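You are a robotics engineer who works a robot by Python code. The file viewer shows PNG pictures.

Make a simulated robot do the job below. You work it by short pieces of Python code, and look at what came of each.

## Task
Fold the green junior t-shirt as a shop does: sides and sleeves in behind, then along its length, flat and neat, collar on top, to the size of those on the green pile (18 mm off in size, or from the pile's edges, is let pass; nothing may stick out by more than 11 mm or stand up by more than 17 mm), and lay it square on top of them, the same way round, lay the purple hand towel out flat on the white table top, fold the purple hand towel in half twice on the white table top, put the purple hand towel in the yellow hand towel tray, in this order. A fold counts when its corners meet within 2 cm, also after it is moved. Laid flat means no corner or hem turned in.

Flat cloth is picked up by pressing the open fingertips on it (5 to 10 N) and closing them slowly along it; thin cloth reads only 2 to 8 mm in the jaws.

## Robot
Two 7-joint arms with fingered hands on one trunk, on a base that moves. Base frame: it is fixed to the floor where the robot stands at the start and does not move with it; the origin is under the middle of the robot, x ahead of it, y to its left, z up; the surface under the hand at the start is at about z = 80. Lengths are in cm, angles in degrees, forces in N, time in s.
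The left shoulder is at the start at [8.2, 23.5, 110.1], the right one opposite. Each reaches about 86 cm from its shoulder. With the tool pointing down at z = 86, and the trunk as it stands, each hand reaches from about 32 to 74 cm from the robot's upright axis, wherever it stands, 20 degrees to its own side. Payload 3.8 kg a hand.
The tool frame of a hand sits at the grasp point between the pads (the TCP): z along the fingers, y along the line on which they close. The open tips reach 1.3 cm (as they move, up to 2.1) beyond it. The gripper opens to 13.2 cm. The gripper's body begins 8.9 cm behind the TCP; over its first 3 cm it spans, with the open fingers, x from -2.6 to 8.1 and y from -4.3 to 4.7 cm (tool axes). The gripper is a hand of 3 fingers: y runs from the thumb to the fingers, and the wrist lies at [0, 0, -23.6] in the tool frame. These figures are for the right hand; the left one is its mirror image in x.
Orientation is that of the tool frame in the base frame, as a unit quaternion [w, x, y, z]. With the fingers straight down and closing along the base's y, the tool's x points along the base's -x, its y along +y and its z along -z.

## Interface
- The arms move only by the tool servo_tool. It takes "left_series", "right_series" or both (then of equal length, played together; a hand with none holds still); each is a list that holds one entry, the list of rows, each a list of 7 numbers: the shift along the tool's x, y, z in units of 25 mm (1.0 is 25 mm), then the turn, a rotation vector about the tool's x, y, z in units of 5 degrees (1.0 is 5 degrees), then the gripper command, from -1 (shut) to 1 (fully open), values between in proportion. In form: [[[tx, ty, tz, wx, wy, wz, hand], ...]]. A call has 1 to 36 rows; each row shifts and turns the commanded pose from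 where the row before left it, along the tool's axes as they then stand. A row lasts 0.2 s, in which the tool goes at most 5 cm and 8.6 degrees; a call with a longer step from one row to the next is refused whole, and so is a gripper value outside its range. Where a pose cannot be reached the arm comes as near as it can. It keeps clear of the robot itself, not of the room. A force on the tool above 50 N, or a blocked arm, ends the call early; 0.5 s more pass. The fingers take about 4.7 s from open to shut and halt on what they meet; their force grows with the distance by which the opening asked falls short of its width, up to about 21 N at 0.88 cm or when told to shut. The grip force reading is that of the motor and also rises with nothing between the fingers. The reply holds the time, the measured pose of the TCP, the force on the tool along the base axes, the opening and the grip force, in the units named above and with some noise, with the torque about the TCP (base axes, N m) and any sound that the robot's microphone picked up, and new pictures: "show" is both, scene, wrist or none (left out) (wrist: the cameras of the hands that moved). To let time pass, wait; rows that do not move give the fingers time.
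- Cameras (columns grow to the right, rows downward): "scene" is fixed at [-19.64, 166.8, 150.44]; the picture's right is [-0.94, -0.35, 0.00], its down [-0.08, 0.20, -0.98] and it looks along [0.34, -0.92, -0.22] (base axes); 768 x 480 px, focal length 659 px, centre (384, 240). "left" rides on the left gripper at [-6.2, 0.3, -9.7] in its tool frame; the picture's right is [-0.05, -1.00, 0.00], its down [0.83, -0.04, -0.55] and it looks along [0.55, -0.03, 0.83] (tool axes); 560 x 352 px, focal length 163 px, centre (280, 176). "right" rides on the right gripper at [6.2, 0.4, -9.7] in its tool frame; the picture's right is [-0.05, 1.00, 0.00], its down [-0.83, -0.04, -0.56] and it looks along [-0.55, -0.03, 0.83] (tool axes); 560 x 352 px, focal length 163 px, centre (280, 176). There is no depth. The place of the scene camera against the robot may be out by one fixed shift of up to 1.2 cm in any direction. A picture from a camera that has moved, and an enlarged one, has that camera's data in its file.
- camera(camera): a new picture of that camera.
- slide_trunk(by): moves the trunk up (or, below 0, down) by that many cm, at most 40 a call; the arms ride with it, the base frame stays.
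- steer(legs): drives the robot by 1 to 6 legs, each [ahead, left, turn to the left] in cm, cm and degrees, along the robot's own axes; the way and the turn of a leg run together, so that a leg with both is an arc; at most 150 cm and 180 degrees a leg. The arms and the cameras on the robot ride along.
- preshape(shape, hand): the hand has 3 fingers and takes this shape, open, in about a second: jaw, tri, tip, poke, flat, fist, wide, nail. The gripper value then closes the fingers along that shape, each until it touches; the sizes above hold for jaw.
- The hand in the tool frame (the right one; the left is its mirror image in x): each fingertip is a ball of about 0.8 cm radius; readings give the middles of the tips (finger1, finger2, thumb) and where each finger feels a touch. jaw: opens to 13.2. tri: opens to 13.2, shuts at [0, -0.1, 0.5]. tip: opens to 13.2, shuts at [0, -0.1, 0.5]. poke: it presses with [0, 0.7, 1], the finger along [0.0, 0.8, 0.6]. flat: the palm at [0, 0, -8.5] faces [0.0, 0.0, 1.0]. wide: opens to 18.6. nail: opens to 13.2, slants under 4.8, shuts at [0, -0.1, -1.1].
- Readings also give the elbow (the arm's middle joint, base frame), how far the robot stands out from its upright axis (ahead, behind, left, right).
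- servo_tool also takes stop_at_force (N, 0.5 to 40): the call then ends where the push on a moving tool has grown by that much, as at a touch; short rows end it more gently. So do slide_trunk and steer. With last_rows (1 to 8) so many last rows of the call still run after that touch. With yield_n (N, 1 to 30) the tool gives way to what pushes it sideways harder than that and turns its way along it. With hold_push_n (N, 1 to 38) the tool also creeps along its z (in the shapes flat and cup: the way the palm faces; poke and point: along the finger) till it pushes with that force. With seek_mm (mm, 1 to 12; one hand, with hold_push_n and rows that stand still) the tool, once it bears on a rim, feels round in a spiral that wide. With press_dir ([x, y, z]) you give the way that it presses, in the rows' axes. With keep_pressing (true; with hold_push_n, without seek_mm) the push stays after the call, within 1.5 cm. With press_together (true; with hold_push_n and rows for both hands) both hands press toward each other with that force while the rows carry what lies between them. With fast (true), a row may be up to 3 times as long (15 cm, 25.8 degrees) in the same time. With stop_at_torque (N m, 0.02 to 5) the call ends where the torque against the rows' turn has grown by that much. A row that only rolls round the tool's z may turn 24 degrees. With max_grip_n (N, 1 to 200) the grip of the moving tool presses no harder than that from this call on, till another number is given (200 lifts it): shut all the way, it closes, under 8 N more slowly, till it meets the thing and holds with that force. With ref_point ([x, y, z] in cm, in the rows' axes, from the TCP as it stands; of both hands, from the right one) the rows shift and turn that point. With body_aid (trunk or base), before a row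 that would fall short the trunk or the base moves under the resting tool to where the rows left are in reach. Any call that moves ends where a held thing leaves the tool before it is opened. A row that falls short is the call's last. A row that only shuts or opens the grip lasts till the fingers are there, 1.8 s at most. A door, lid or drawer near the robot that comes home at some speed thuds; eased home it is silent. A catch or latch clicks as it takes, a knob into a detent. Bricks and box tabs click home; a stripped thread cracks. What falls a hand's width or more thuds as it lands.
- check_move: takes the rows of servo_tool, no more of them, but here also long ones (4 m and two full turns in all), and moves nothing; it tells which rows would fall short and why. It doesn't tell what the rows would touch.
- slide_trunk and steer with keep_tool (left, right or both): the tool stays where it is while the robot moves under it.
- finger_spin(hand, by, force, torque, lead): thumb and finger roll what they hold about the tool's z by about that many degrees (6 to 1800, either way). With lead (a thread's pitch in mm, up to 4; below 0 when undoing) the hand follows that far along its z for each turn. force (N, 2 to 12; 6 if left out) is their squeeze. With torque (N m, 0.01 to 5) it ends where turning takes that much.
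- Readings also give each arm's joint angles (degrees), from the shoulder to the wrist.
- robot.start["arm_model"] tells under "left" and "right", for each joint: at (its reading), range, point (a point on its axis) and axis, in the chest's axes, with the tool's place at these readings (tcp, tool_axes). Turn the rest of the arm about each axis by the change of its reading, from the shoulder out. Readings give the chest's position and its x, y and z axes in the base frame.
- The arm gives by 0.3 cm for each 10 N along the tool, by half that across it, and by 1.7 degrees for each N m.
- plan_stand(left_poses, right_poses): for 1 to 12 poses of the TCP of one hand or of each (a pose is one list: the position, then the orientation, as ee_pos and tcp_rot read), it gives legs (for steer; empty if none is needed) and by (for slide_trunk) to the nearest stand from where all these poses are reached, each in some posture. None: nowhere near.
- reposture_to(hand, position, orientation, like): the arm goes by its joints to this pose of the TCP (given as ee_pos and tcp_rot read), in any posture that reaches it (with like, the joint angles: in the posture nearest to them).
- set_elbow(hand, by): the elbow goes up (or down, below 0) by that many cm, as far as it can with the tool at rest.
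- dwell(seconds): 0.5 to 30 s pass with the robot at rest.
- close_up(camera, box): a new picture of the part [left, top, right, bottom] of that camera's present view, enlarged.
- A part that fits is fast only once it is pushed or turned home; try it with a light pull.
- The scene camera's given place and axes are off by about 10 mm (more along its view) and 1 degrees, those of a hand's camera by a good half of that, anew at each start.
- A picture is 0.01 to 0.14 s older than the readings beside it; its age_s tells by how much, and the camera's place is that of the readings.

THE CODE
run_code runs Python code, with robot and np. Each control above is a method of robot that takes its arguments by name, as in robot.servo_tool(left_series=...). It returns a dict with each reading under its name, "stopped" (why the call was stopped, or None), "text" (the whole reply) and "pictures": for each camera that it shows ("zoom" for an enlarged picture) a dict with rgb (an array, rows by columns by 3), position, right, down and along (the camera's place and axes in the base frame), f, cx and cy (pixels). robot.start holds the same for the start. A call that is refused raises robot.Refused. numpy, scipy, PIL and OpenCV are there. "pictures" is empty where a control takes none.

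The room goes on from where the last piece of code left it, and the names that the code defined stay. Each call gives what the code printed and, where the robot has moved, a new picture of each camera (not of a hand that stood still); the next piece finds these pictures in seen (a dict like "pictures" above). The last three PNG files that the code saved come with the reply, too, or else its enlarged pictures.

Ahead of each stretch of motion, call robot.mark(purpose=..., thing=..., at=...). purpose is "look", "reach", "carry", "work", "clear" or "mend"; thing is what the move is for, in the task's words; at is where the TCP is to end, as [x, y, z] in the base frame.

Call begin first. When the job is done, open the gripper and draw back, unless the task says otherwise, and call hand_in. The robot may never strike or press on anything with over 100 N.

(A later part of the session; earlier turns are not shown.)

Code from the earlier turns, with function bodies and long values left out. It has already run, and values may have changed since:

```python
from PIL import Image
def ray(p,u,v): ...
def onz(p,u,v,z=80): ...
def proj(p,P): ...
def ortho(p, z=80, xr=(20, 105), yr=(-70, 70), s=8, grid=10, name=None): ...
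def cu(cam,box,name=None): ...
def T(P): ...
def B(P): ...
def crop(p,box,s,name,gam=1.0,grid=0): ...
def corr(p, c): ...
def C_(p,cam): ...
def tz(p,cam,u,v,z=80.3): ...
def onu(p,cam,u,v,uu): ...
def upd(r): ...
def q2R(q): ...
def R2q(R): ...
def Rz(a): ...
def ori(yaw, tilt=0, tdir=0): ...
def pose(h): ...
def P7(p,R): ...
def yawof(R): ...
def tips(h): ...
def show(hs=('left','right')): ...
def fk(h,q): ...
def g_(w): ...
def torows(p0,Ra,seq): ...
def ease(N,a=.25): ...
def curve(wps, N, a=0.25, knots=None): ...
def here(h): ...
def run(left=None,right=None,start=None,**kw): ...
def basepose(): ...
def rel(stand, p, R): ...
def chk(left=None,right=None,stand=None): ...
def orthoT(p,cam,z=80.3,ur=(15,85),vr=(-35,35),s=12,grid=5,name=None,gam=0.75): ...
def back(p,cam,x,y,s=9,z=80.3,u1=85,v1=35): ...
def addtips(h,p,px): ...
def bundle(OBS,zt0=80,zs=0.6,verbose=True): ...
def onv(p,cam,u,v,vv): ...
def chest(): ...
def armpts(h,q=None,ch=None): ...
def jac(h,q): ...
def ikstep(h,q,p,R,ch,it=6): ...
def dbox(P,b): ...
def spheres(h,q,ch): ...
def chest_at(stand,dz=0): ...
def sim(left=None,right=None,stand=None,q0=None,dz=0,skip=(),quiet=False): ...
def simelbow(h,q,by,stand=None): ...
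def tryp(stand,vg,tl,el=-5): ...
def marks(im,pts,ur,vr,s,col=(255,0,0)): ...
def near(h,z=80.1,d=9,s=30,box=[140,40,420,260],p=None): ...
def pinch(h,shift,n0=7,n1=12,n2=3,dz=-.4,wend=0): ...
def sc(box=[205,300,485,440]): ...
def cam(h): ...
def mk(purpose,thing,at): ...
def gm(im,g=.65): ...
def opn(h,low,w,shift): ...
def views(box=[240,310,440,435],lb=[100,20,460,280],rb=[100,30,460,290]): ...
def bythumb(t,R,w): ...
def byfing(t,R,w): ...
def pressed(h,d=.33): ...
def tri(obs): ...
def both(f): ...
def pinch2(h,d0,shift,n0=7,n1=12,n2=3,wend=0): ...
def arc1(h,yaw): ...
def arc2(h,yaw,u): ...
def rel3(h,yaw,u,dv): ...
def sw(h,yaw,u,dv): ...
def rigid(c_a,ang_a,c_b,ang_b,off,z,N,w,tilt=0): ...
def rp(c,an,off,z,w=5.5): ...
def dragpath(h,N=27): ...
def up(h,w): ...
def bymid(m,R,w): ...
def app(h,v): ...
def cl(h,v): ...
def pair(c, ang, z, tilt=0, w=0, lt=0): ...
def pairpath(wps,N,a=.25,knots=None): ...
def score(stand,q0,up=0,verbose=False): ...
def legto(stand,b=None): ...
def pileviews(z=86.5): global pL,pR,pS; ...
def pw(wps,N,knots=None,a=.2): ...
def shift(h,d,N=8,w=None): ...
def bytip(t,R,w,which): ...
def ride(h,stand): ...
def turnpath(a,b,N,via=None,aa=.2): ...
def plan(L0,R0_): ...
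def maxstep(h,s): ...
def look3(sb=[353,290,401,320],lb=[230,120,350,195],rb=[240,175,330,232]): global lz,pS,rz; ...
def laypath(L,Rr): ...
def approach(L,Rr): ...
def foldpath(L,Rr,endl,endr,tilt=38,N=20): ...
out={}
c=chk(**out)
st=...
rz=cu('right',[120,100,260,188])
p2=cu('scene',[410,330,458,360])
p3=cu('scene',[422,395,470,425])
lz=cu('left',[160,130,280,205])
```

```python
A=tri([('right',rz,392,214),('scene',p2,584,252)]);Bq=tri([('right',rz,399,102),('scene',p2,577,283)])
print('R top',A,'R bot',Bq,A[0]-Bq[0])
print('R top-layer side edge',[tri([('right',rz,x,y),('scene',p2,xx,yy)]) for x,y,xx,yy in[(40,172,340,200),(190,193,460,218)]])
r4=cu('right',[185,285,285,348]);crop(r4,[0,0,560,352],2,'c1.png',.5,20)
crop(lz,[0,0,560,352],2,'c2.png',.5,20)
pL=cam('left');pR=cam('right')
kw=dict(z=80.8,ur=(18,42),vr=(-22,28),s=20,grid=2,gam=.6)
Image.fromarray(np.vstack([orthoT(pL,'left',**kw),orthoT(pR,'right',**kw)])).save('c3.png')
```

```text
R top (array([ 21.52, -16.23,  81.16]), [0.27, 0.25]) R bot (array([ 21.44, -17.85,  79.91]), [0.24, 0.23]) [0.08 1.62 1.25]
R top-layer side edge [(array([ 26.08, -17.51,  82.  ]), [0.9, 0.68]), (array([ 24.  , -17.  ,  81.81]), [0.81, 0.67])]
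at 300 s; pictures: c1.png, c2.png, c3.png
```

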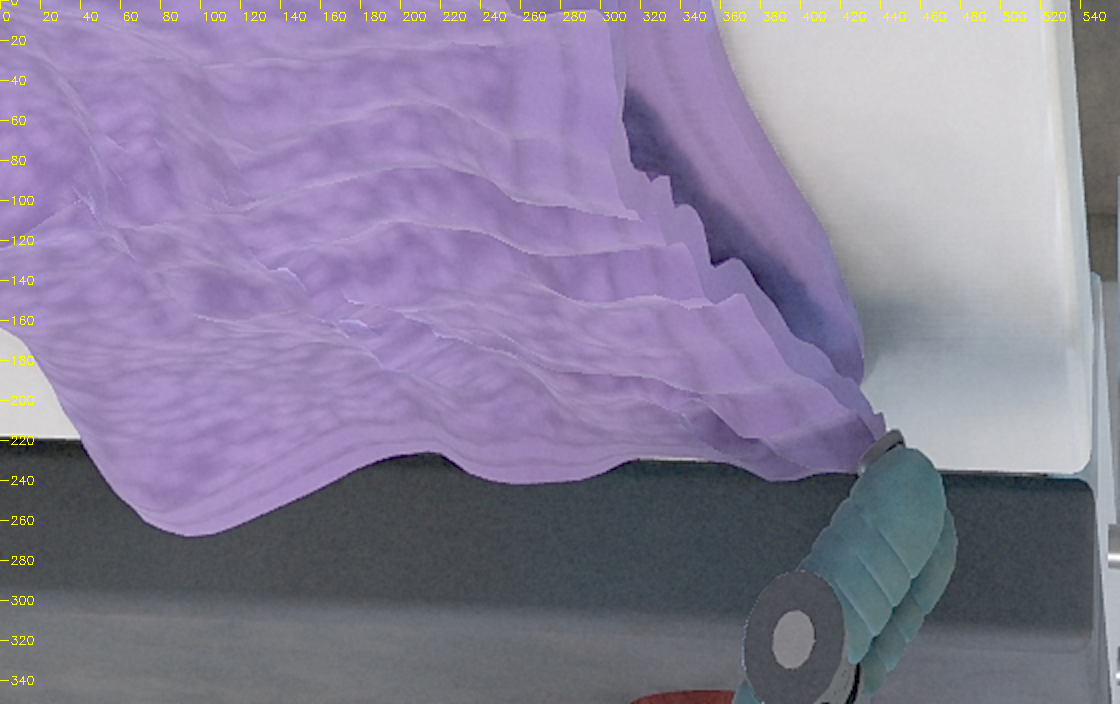

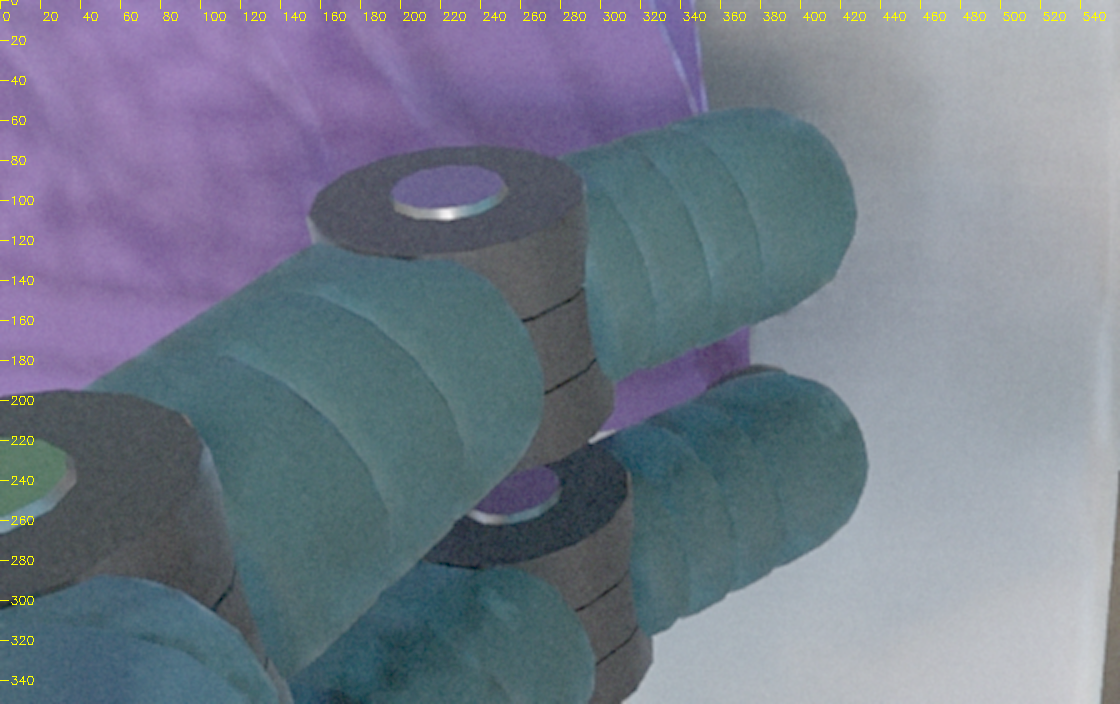

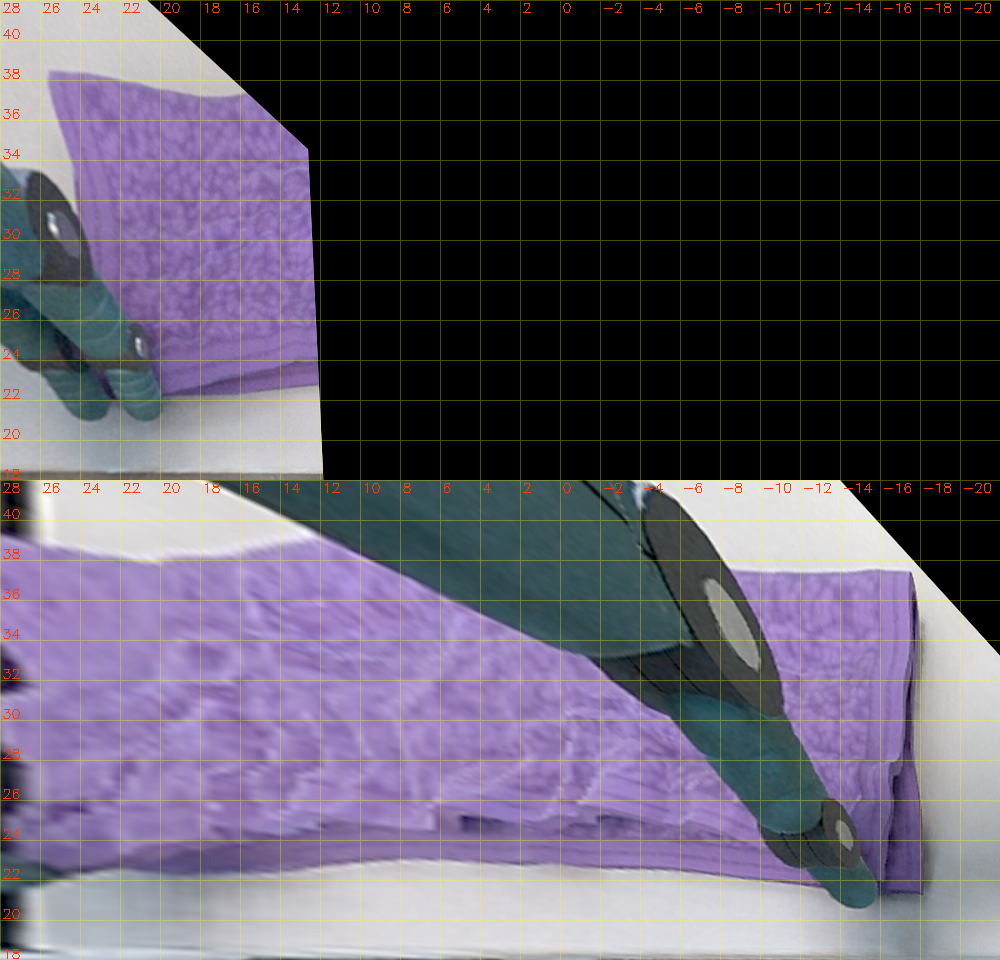

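```python
p,R,_=here('right')
hv=(np.array([27.6,2.8,83.3]),ori(90),1.5)
sr=curve([here('right'),(np.array([20,-12,86.]),ori(90),3.4),(np.array([26,0,86.]),ori(90),1.8),hv],13,.25)
pl,Rl,_=here('left')
sl=curve([here('left'),(pl+[1.5,.5,6],ori(-90),4.2)],13,.25)
o=sim(left=sl,right=sr);c=chk(left=sl,right=sr)
mk('reach','purple hand towel',hv[0])
r=run(left=sl,right=sr)
p,R,w=here('right')
s=[(p+[0,0,-1.1*min(1,(i+1)/3)],R,w) for i in range(6)];s+=curve([s[-1],(s[-1][0]+[-3.6,0,0],R,w)],10,.2)
mk('work','purple hand towel',s[-1][0])
r=run(right=s,hold_push_n=2.5);show()
st=cu('scene',[370,325,500,425]);crop(st,[0,0,768,480],1.5,'c1.png',.6,40)
pL=cam('left');pR=cam('right')
kw=dict(z=80.8,ur=(16,42),vr=(-22,28),s=18,grid=2,gam=.6)
Image.fromarray(np.vstack([orthoT(pL,'left',**kw),orthoT(st,'scene',**kw)])).save('c3.png')
```

```text
left ikerr 0.0 q [ 134.   77. -110.  130.  -78.   67. -107.] elb [  9.35  47.06 123.6 ] {} 
    qmin [ 128.   73. -113.  130.  -92.   61. -107.] qmax [ 134.   77. -110.  134.  -78.   67.  -96.]
right ikerr 0.0 q [121.  38. -95.  96. -81.  71.  81.] elb [ 20.42 -24.75 116.09] {} 
    qmin [ 118.   38. -101.   96.  -93.   68.   81.] qmax [123.  74. -94. 135. -79.  72.  85.]
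  arm-arm (8.0, 12, 'cam', 'wrist')
every row is in reach
left fingertips at the last pose, as now bent (base frame): [[14.7, 26.9, 88.5], [13.9, 29.1, 88.5], [8.8, 26.0, 88.5]]
right fingertips at the last pose, as now bent (base frame): [[22.7, 9.9, 82.7], [21.8, 12.2, 82.7], [27.8, 13.1, 82.9]]
left err [ 0.04  0.05 -0.05] ang 0.2
right err [-0.02 -0.04 -0.05] ang 0.2
right err [ 0.06  0.   -0.13] ang 0.0
t 306.7 stopped None base [-19.05   2.17] -0.1 chest [-15.99   2.2  109.84]
left [20.12 21.44 88.95] yaw -89.8 z [-0.  0. -1.] w 4.13 gf 0.0 F [0.13 0.06 0.2 ] 
   J [134.1, 76.8, -109.5, 129.4, -78.1, 67.4, -106.7] elb [  9.38  47.12 123.49] tips [[-1.29, 2.92, 0.44], [1.17, 2.87, 0.51], [0.0, -2.96, 0.47]]
right [24.04  2.77 82.02] yaw 90.1 z [ 0. -0. -1.] w 1.47 gf 0.1 F [0.85 0.01 2.4 ] 
   J [120.8, 38.3, -96.5, 103.6, -83.6, 69.0, 88.6] elb [ 20.4  -24.98 116.01] tips [[1.22, 1.61, 0.49], [-1.24, 1.53, 0.51], [0.04, -1.67, 0.36]]
at 307 s; pictures: scene, right, left, c1.png, c3.png
```

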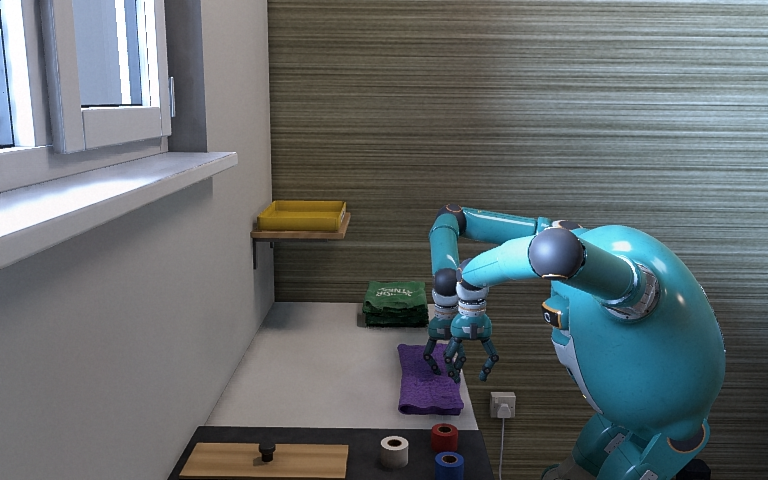

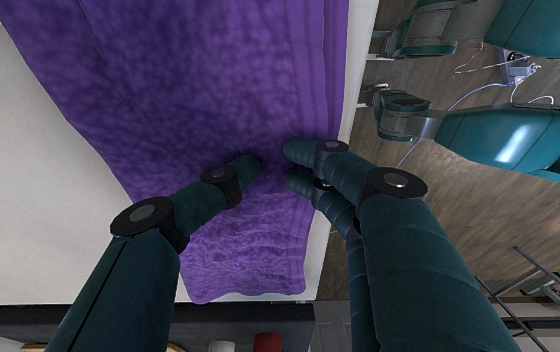

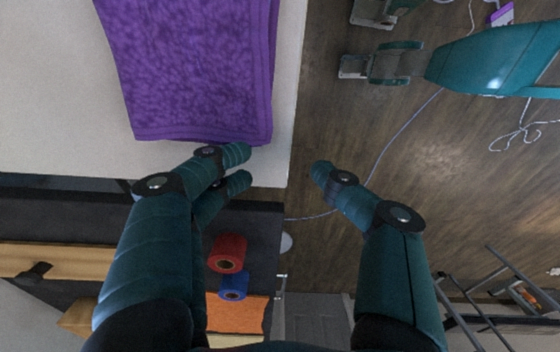

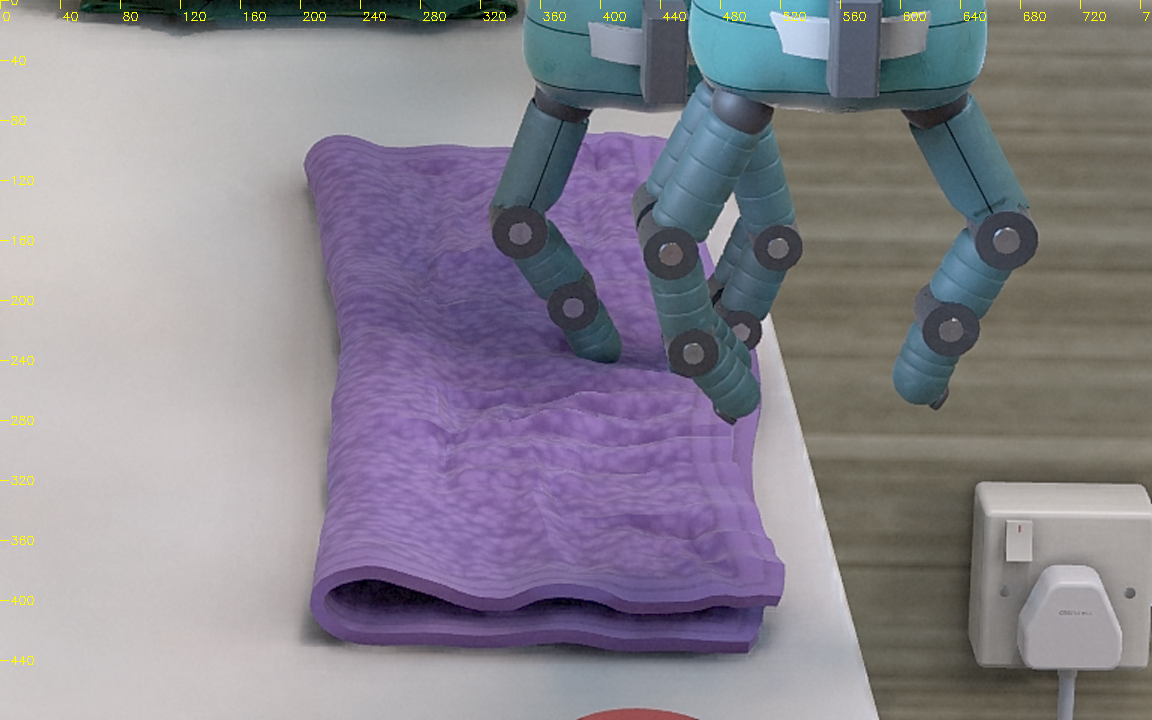

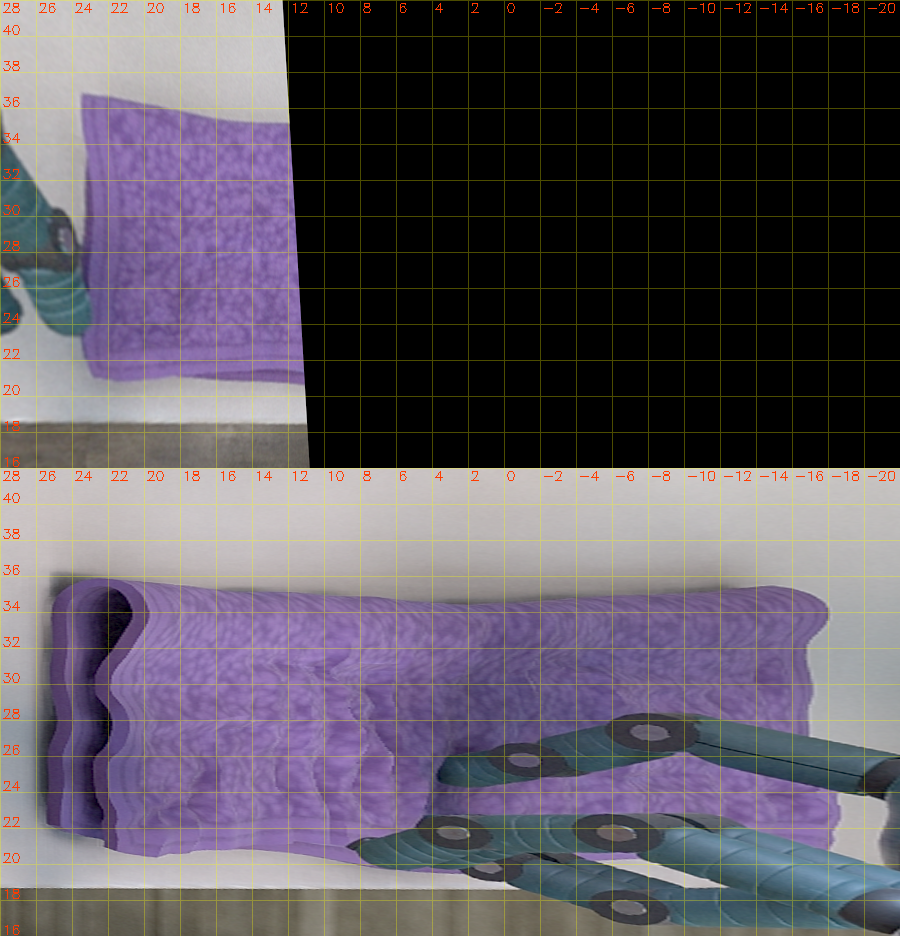

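```python
lz=cu('left',[200,100,320,175]);p3=cu('scene',[424,395,472,425])
crop(lz,[0,0,560,352],1.5,'c4.png',.5,20);crop(p3,[0,0,768,480],1.1,'c5.png',.55,40)
Rr_=pressed('right',.08);Rr_=(Rr_[0],Rr_[1],1.5)
sr=curve([Rr_,(Rr_[0]+[0,-.5,4],ori(90),2),(np.array([17,-22,91.]),ori(90),3)],14,.25);sr+=[sr[-1]]*4
hv=(np.array([27.7,-12.8,84.2]),ori(0),5)
sl=curve([here('left'),(np.array([24,8,90.]),ori(-55),4.6),(np.array([27.5,-10,87.5]),ori(-6),5),hv],16,.25);sl=[here('left')]*2+sl
print(maxstep('left',sl));o=sim(left=sl,right=sr);c=chk(left=sl,right=sr)
if 'every row' in c['text']:
    mk('reach','purple hand towel',hv[0])
    r=run(left=sl,right=sr,start={'left':pose('left'),'right':Rr_});show()
    st=cu('scene',[370,325,500,425]);crop(st,[0,0,768,480],1.5,'c1.png',.6,40)
    pL=cu('left',[140,0,420,260]);pR=cu('right',[140,60,340,200])
    kw=dict(z=80.8,ur=(17,38),vr=(-22,-4),s=28,grid=2,gam=.6)
    Image.fromarray(np.hstack([marks(orthoT(pL,'left',**kw),tips('left'),kw['ur'],kw['vr'],28),orthoT(pR,'right',**kw)])).save('c3.png')
    Image.fromarray(np.hstack([np.array(Image.open('c4.png'))[:528],np.array(Image.open('c5.png'))[:528]])).save('c2.png')
```

```text
(np.float64(3.1844768366931744), np.float64(7.909179300996659))
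left ikerr 0.0 q [ 134.   11. -108.   67.  -58.   65.  -16.] elb [ 17.48  13.06 118.87] {} 
    qmin [ 134.   11. -110.   67.  -78.   65. -107.] qmax [ 138.   77. -106.  129.  -58.   67.  -16.]
right ikerr 0.0 q [125.  91. -96. 136. -78.  77.  69.] elb [  3.73 -48.05 120.91] {} 
    qmin [121.  38. -96. 104. -83.  69.  69.] qmax [126.  91. -93. 136. -77.  77.  88.]
  arm-arm (4.6, 6, 'cam', 'palm')
every row is in reach
left fingertips at the last pose, as now bent (base frame): [[30.5, 0.5, 83.8], [28.3, -0.3, 83.8], [31.4, -5.4, 83.8]]
right fingertips at the last pose, as now bent (base frame): [[22.3, -16.5, 90.4], [21.5, -14.3, 90.4], [24.9, -14.3, 90.5]]
left err [-0.03 -0.09  0.11] ang 0.2
right err [-0.08  0.06 -0.05] ang 0.2
t 310.8 stopped None base [-19.05   2.17] -0.1 chest [-16.     2.21 109.95]
left [ 27.67 -12.89  84.31] yaw 0.1 z [-0. -0. -1.] w 4.78 gf 0.0 F [ 0.32 -0.01  0.3 ] 
   J [134.0, 10.7, -108.1, 67.3, -58.0, 65.2, -16.2] elb [ 17.41  13.05 118.99] tips [[-1.2, 3.32, 0.49], [1.15, 3.28, 0.57], [-0.03, -3.36, 0.41]]
right [ 16.92 -21.94  90.95] yaw 90.1 z [-0.  0. -1.] w 2.82 gf 0.1 F [-0.32 -0.31  0.  ] 
   J [124.1, 91.1, -95.4, 136.6, -78.4, 76.6, 68.8] elb [  3.78 -48.1  120.92] tips [[1.21, 2.25, 0.59], [-1.23, 2.19, 0.52], [0.03, -2.42, 0.3]]
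at 311 s; pictures: scene, right, left, c1.png, c3.png, c2.png
```

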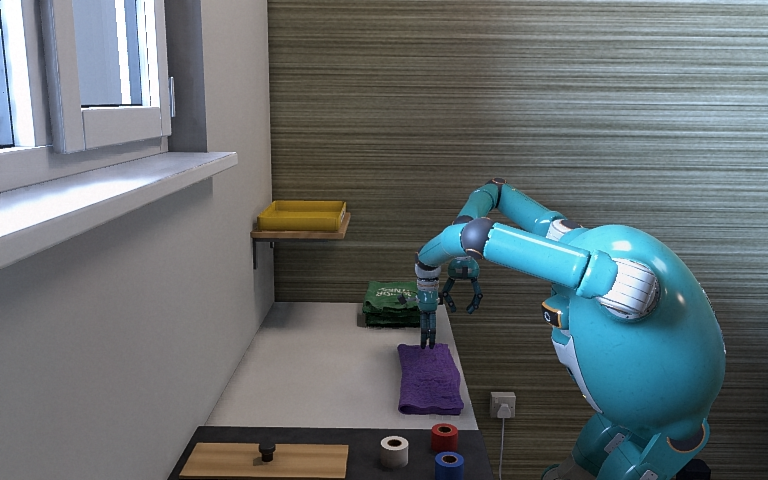

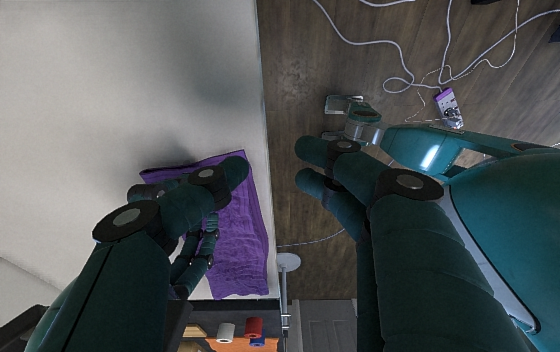

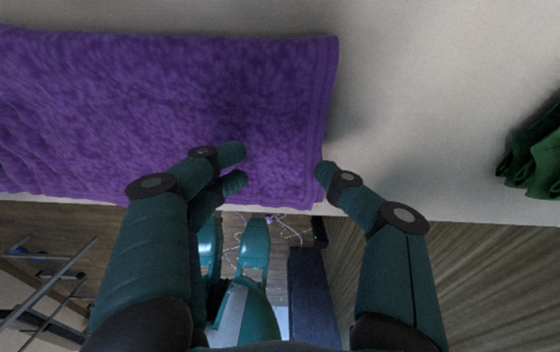

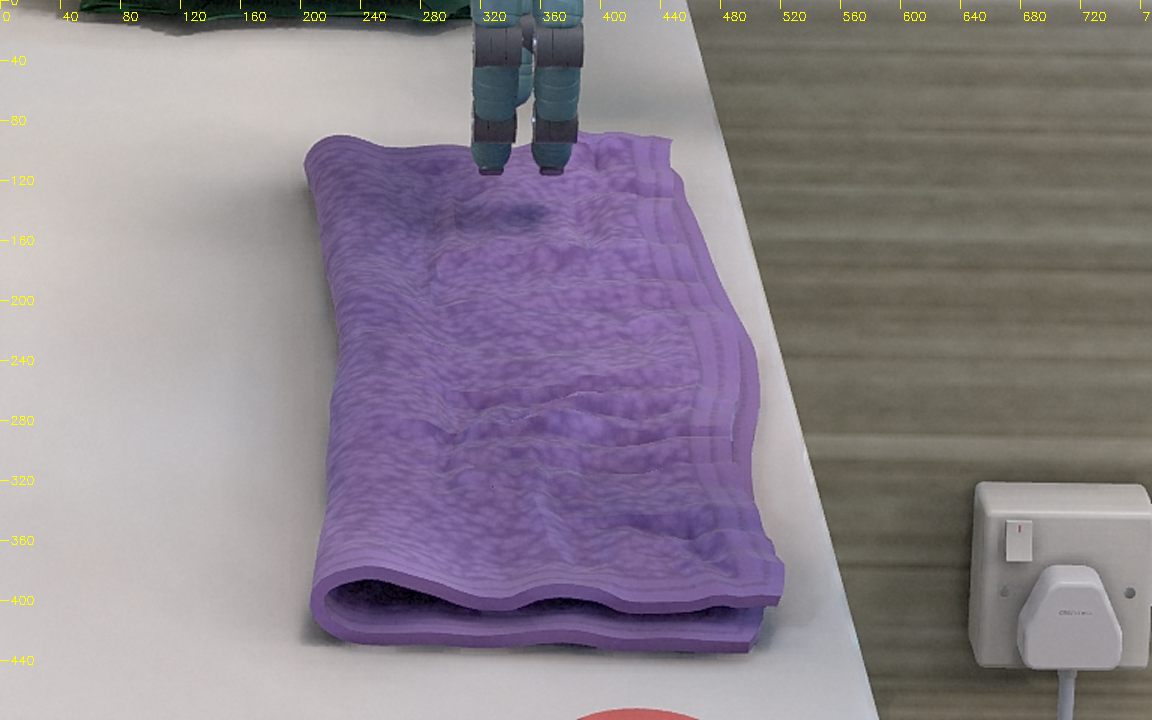

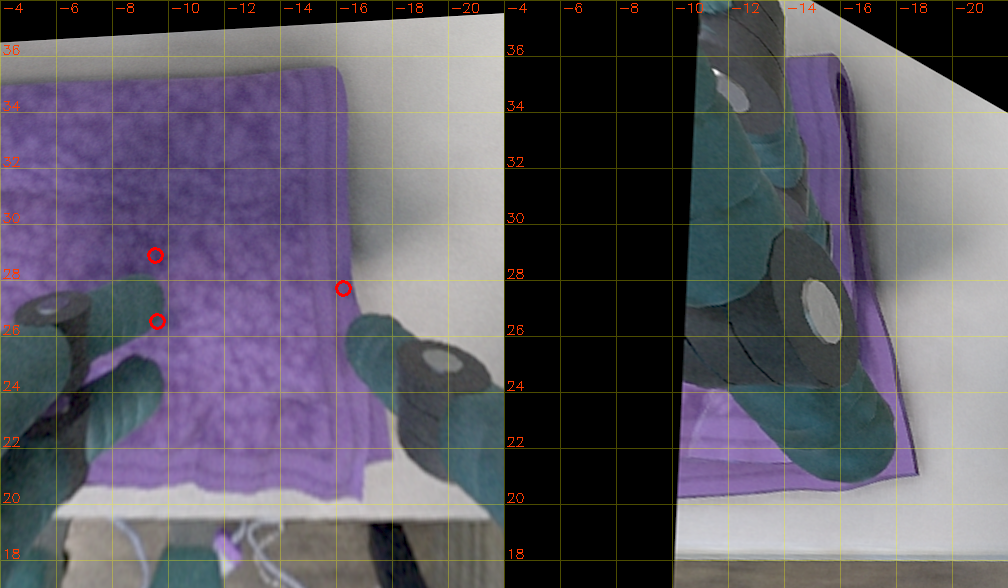

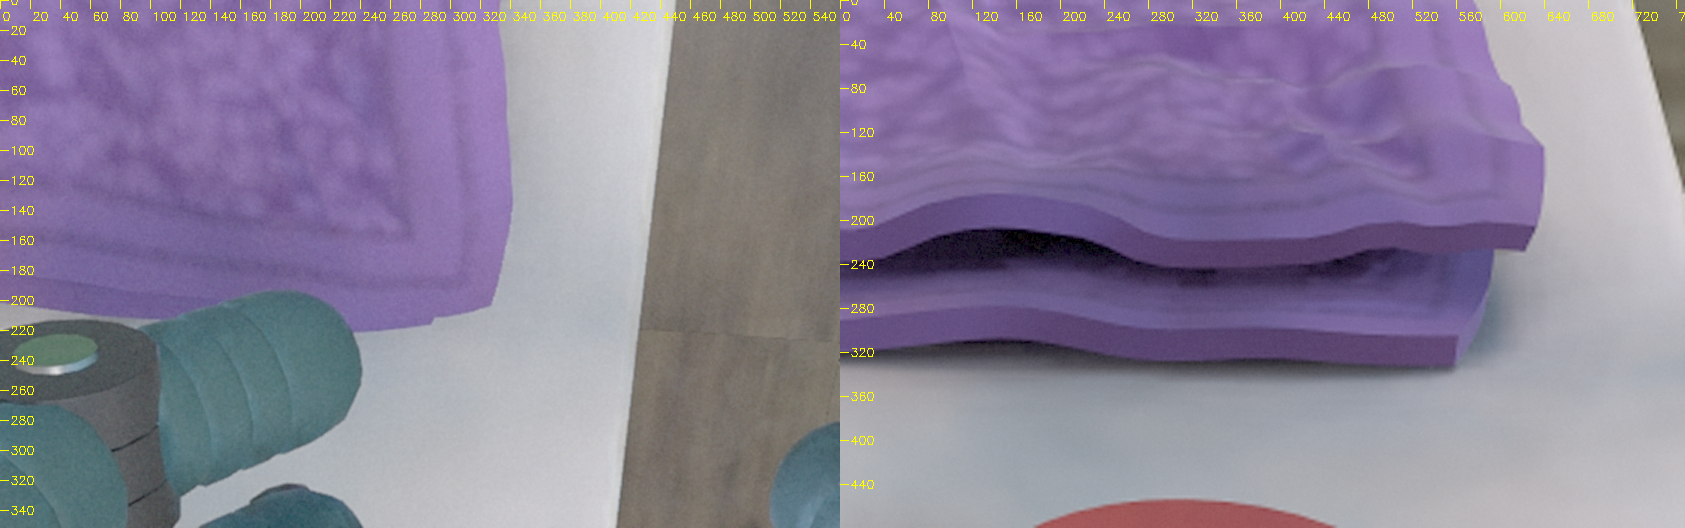

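```python
Lt=tri([('left',lz,327,203),('scene',p3,631,204)]);Lb=tri([('left',lz,288,215),('scene',p3,561,305)])
print('L top',Lt,'L bot',Lb,Lt[0]-Lb[0])
l5=cu('left',[280,170,350,214]);crop(l5,[0,0,560,352],1.5,'c1.png',.5,20)
r5=cu('right',[200,135,270,179]);crop(r5,[0,0,560,352],1.5,'c2.png',.5,20)
p5=cu('scene',[410,330,458,360]);crop(p5,[0,0,768,480],1.1,'c3.png',.55,40)
```

```text
L top (array([20.97, 22.64, 81.39]), [0.08, 0.08]) L bot (array([22.04, 23.52, 80.26]), [0.09, 0.08]) [-1.06 -0.88  1.13]
at 311 s; pictures: c1.png, c2.png, c3.png
```

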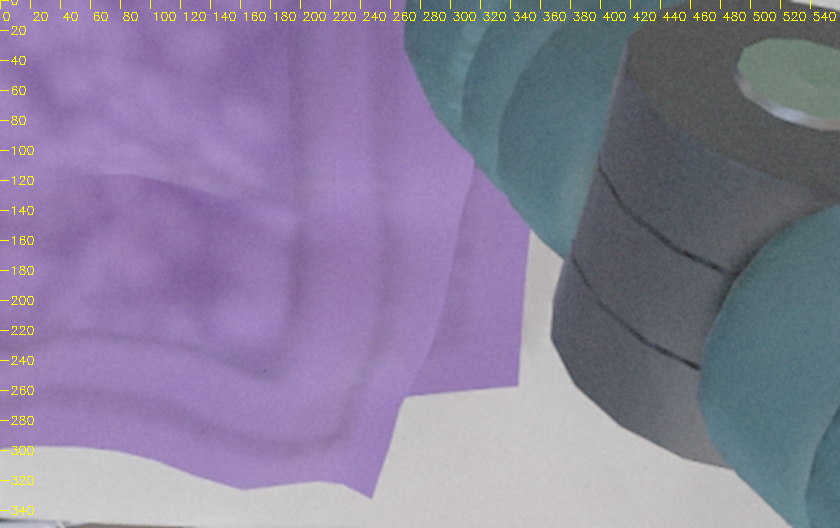

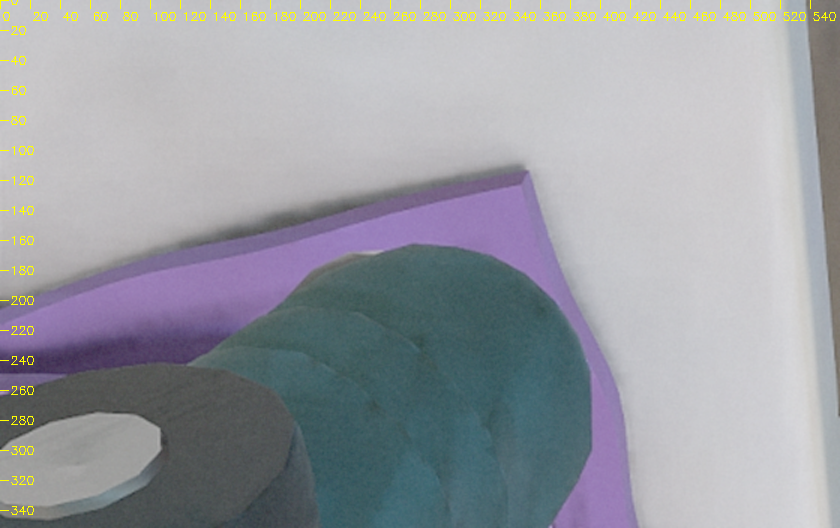

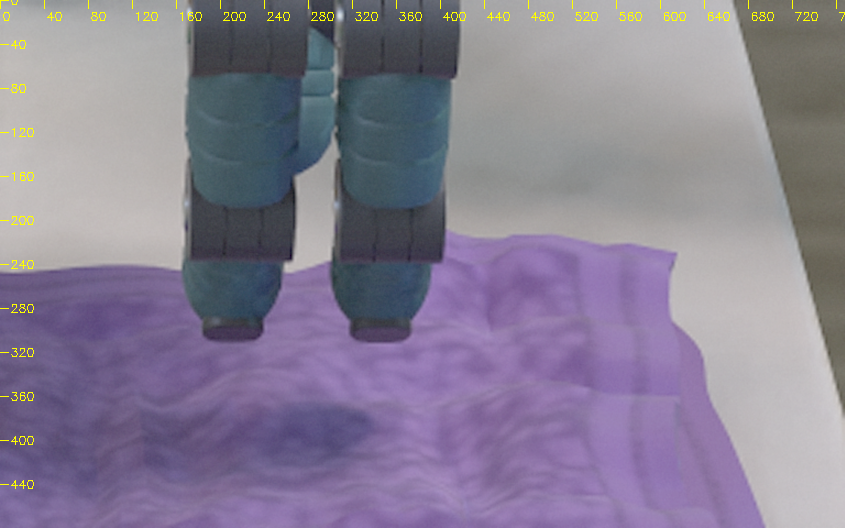

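```python
Rt=tri([('left',l5,248,331),('scene',p5,615,230)]);Rb=tri([('left',l5,345,257),('right',r5,349,122)])
print('R top',Rt,'R bot',Rb,Rt[0]-Rb[0])
print('Rb on z',tz(l5,'left',345,257,80.15),tz(r5,'right',349,122,80.15),'Rt on z',[tz(l5,'left',248,331,z) for z in(81.2,81.6)])
```

```text
R top (array([ 20.65, -16.76,  81.32]), [0.05, 0.06]) R bot (array([ 21.17, -18.35,  80.26]), [0.11, 0.11]) [-0.52  1.59  1.06]
Rb on z [ 20.98 -18.32  80.15] [ 21.25 -18.39  80.15] Rt on z [array([ 20.45, -16.83,  81.2 ]), array([ 20.87, -16.7 ,  81.6 ])]
at 311 s; pictures: none, as the robot has not moved
```

```python
s=pinch2('left',[0,.55,-1.9],[0,1.5,0],n0=7,n1=13,n2=3)
p,R,w=here('left');s[:2]=[(p+[0,.3,-.7],R,w),(p+[0,.55,-1.5],R,w)]
mk('reach','purple hand towel',s[-1][0])
r=run(left=s,hold_push_n=7,max_grip_n=16);show();print(tips('left'))
l5=cu('left',[170,30,390,230]);crop(l5,[0,0,560,352],2,'c1.png',.5,20)
r5=cu('right',[130,130,270,218]);crop(r5,[0,0,560,352],1.5,'c2.png',.5,20)
p5=cu('scene',[390,325,470,375]);crop(p5,[0,0,768,480],1.1,'c3.png',.55,40)
```

```text
left err [ 0.07 -0.07 -0.8 ] ang 0.2
t 315.5 stopped None base [-19.05   2.17] -0.1 chest [-16.03   2.22 109.95]
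left [ 27.74 -10.92  81.61] yaw 0.0 z [ 0. -0. -1.] w 1.55 gf 15.6 F [ 0.11 -1.74  6.6 ] 
   J [131.9, 13.0, -110.0, 71.7, -60.6, 61.2, -15.0] elb [ 18.28  14.53 118.1 ] tips [[-1.21, 1.15, 0.25], [1.18, 1.26, 0.32], [0.03, -1.15, 0.21]]
right [ 16.89 -21.94  90.95] yaw 90.1 z [-0.  0. -1.] w 2.82 gf 0.1 F [-0.29 -0.21  0.  ] 
   J [124.1, 91.1, -95.4, 136.6, -78.4, 76.6, 68.8] elb [  3.78 -48.1  120.92] tips [[1.21, 2.25, 0.59], [-1.23, 2.19, 0.52], [0.03, -2.42, 0.3]]
[[ 28.95  -9.77  81.36]
 [ 26.56  -9.66  81.28]
 [ 27.71 -12.07  81.4 ]]
at 316 s; pictures: scene, left, c1.png, c2.png, c3.png
```

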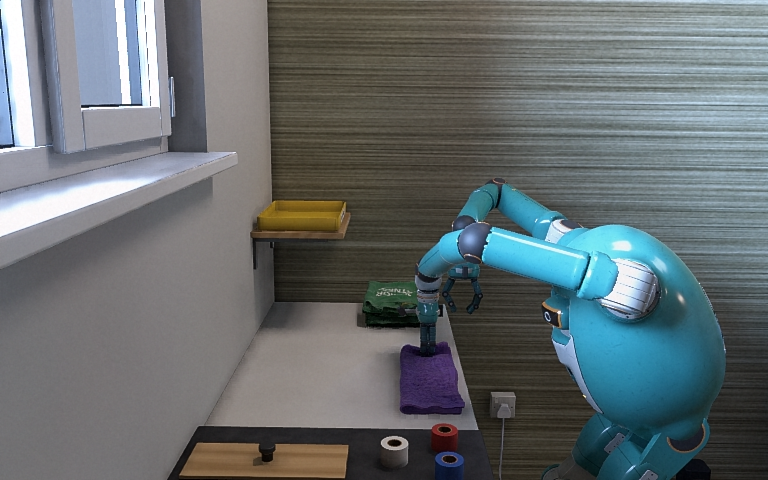

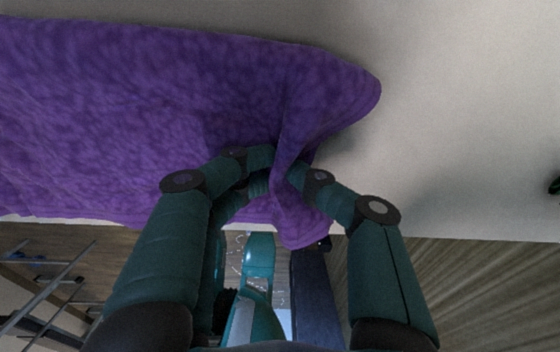

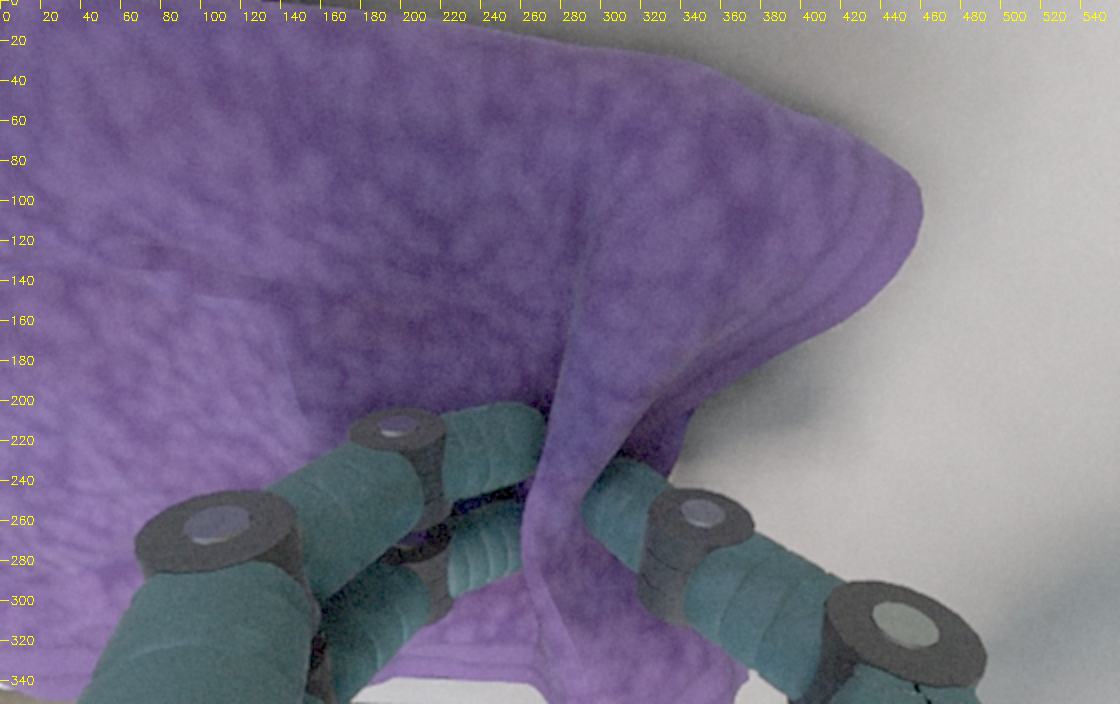

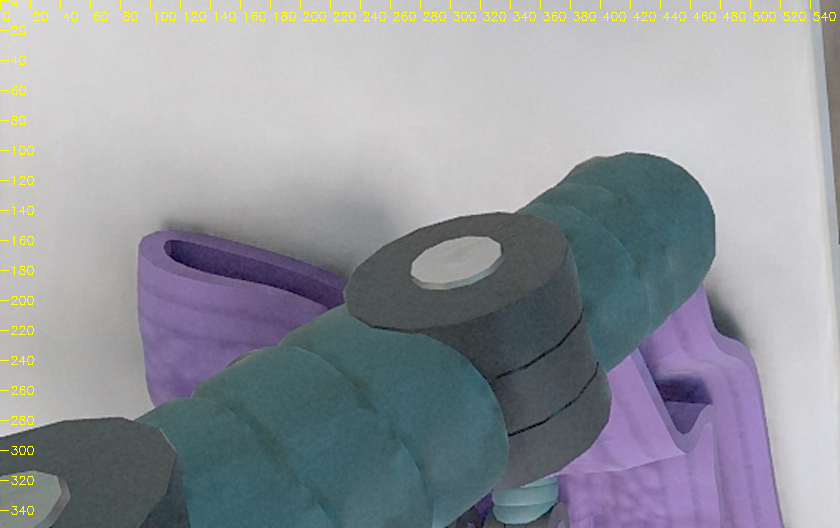

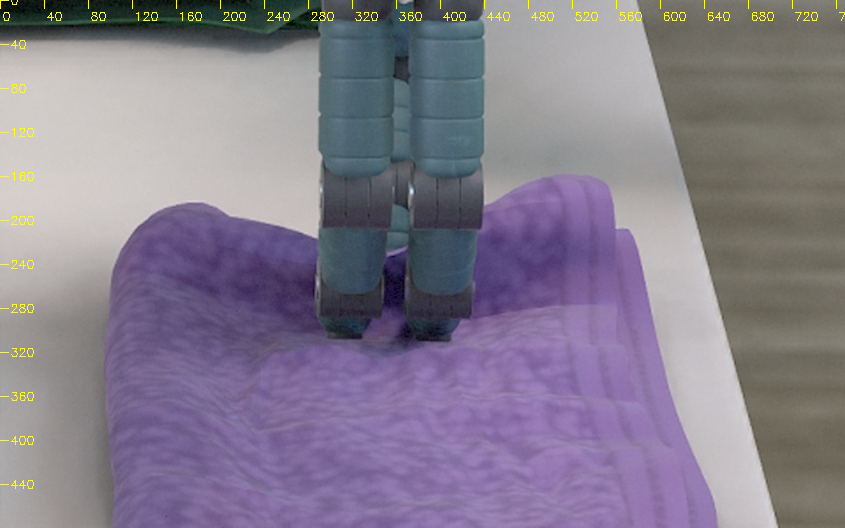

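```python
L=pressed('left',.22);p=L[0];e=np.array([28.3,16.8,83.7]);tilt=30
wp=[L]
for f,hz,tf in((.05,2.8,.05),(.23,7.5,.25),(.5,9.6,.5),(.78,7.2,.8)):
    q=p+(e-p)*f;q[2]=p[2]+hz+(e[2]-p[2])*f*.5;wp.append((q,ori(0,tilt*tf,-90),0))
wp.append((e,ori(0,tilt,-90),0))
s=curve(wp,22,.22)
o=sim(left=s);c=chk(left=s)
if 'every row' in c['text']:
    mk('work','purple hand towel',e)
    r=run(left=s,start={'left':L});show()
    st=cu('scene',[380,345,490,425]);crop(st,[0,0,768,480],1.5,'c1.png',.6,40)
    pL=cam('left');r5=cu('right',[185,225,305,310]);crop(r5,[0,0,560,352],1.8,'c2.png',.5,20)
    kw=dict(z=81.5,ur=(17,39),vr=(0,28),s=30,grid=2,gam=.6)
    Image.fromarray(marks(orthoT(pL,'left',**kw),tips('left'),kw['ur'],kw['vr'],30)).save('c3.png')
```

```text
left ikerr 0.0 q [ 116.   77. -107.  110.  -58.   41.  -52.] elb [ 10.49  48.57 117.57] {} 
    qmin [ 116.   13. -110.   72.  -62.   41.  -52.] qmax [ 137.   77. -107.  112.  -58.   61.  -15.]
  arm-arm (7.6, 0, 'wrist', 'palm')
every row is in reach
left fingertips at the last pose, as now bent (base frame): [[21.6, 26.8, 82.6], [19.3, 26.0, 82.5], [21.2, 24.5, 83.8]]
left err [-0.02  0.14 -0.05] ang 0.3
t 323.4 stopped None base [-19.05   2.17] -0.1 chest [-15.99   2.21 109.83]
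left [28.28 16.94 83.65] yaw -0.2 z [ 0.   -0.5  -0.87] w 1.04 gf 16.4 F [ 0.18 -0.38  0.4 ] 
   J [115.8, 77.0, -106.5, 110.5, -58.6, 40.9, -51.8] elb [ 10.38  48.71 117.41] tips [[-1.17, 1.06, 0.39], [1.22, 1.06, 0.34], [0.0, -1.24, 0.28]]
right [ 16.91 -21.93  90.95] yaw 90.1 z [-0.  0. -1.] w 2.82 gf 0.0 F [-0.29 -0.21 -0.1 ] 
   J [124.3, 91.2, -95.2, 136.6, -78.2, 76.8, 68.8] elb [  3.77 -48.09 120.81] tips [[1.21, 2.25, 0.59], [-1.23, 2.19, 0.52], [0.03, -2.42, 0.3]]
at 324 s; pictures: scene, left, c1.png, c2.png, c3.png
```

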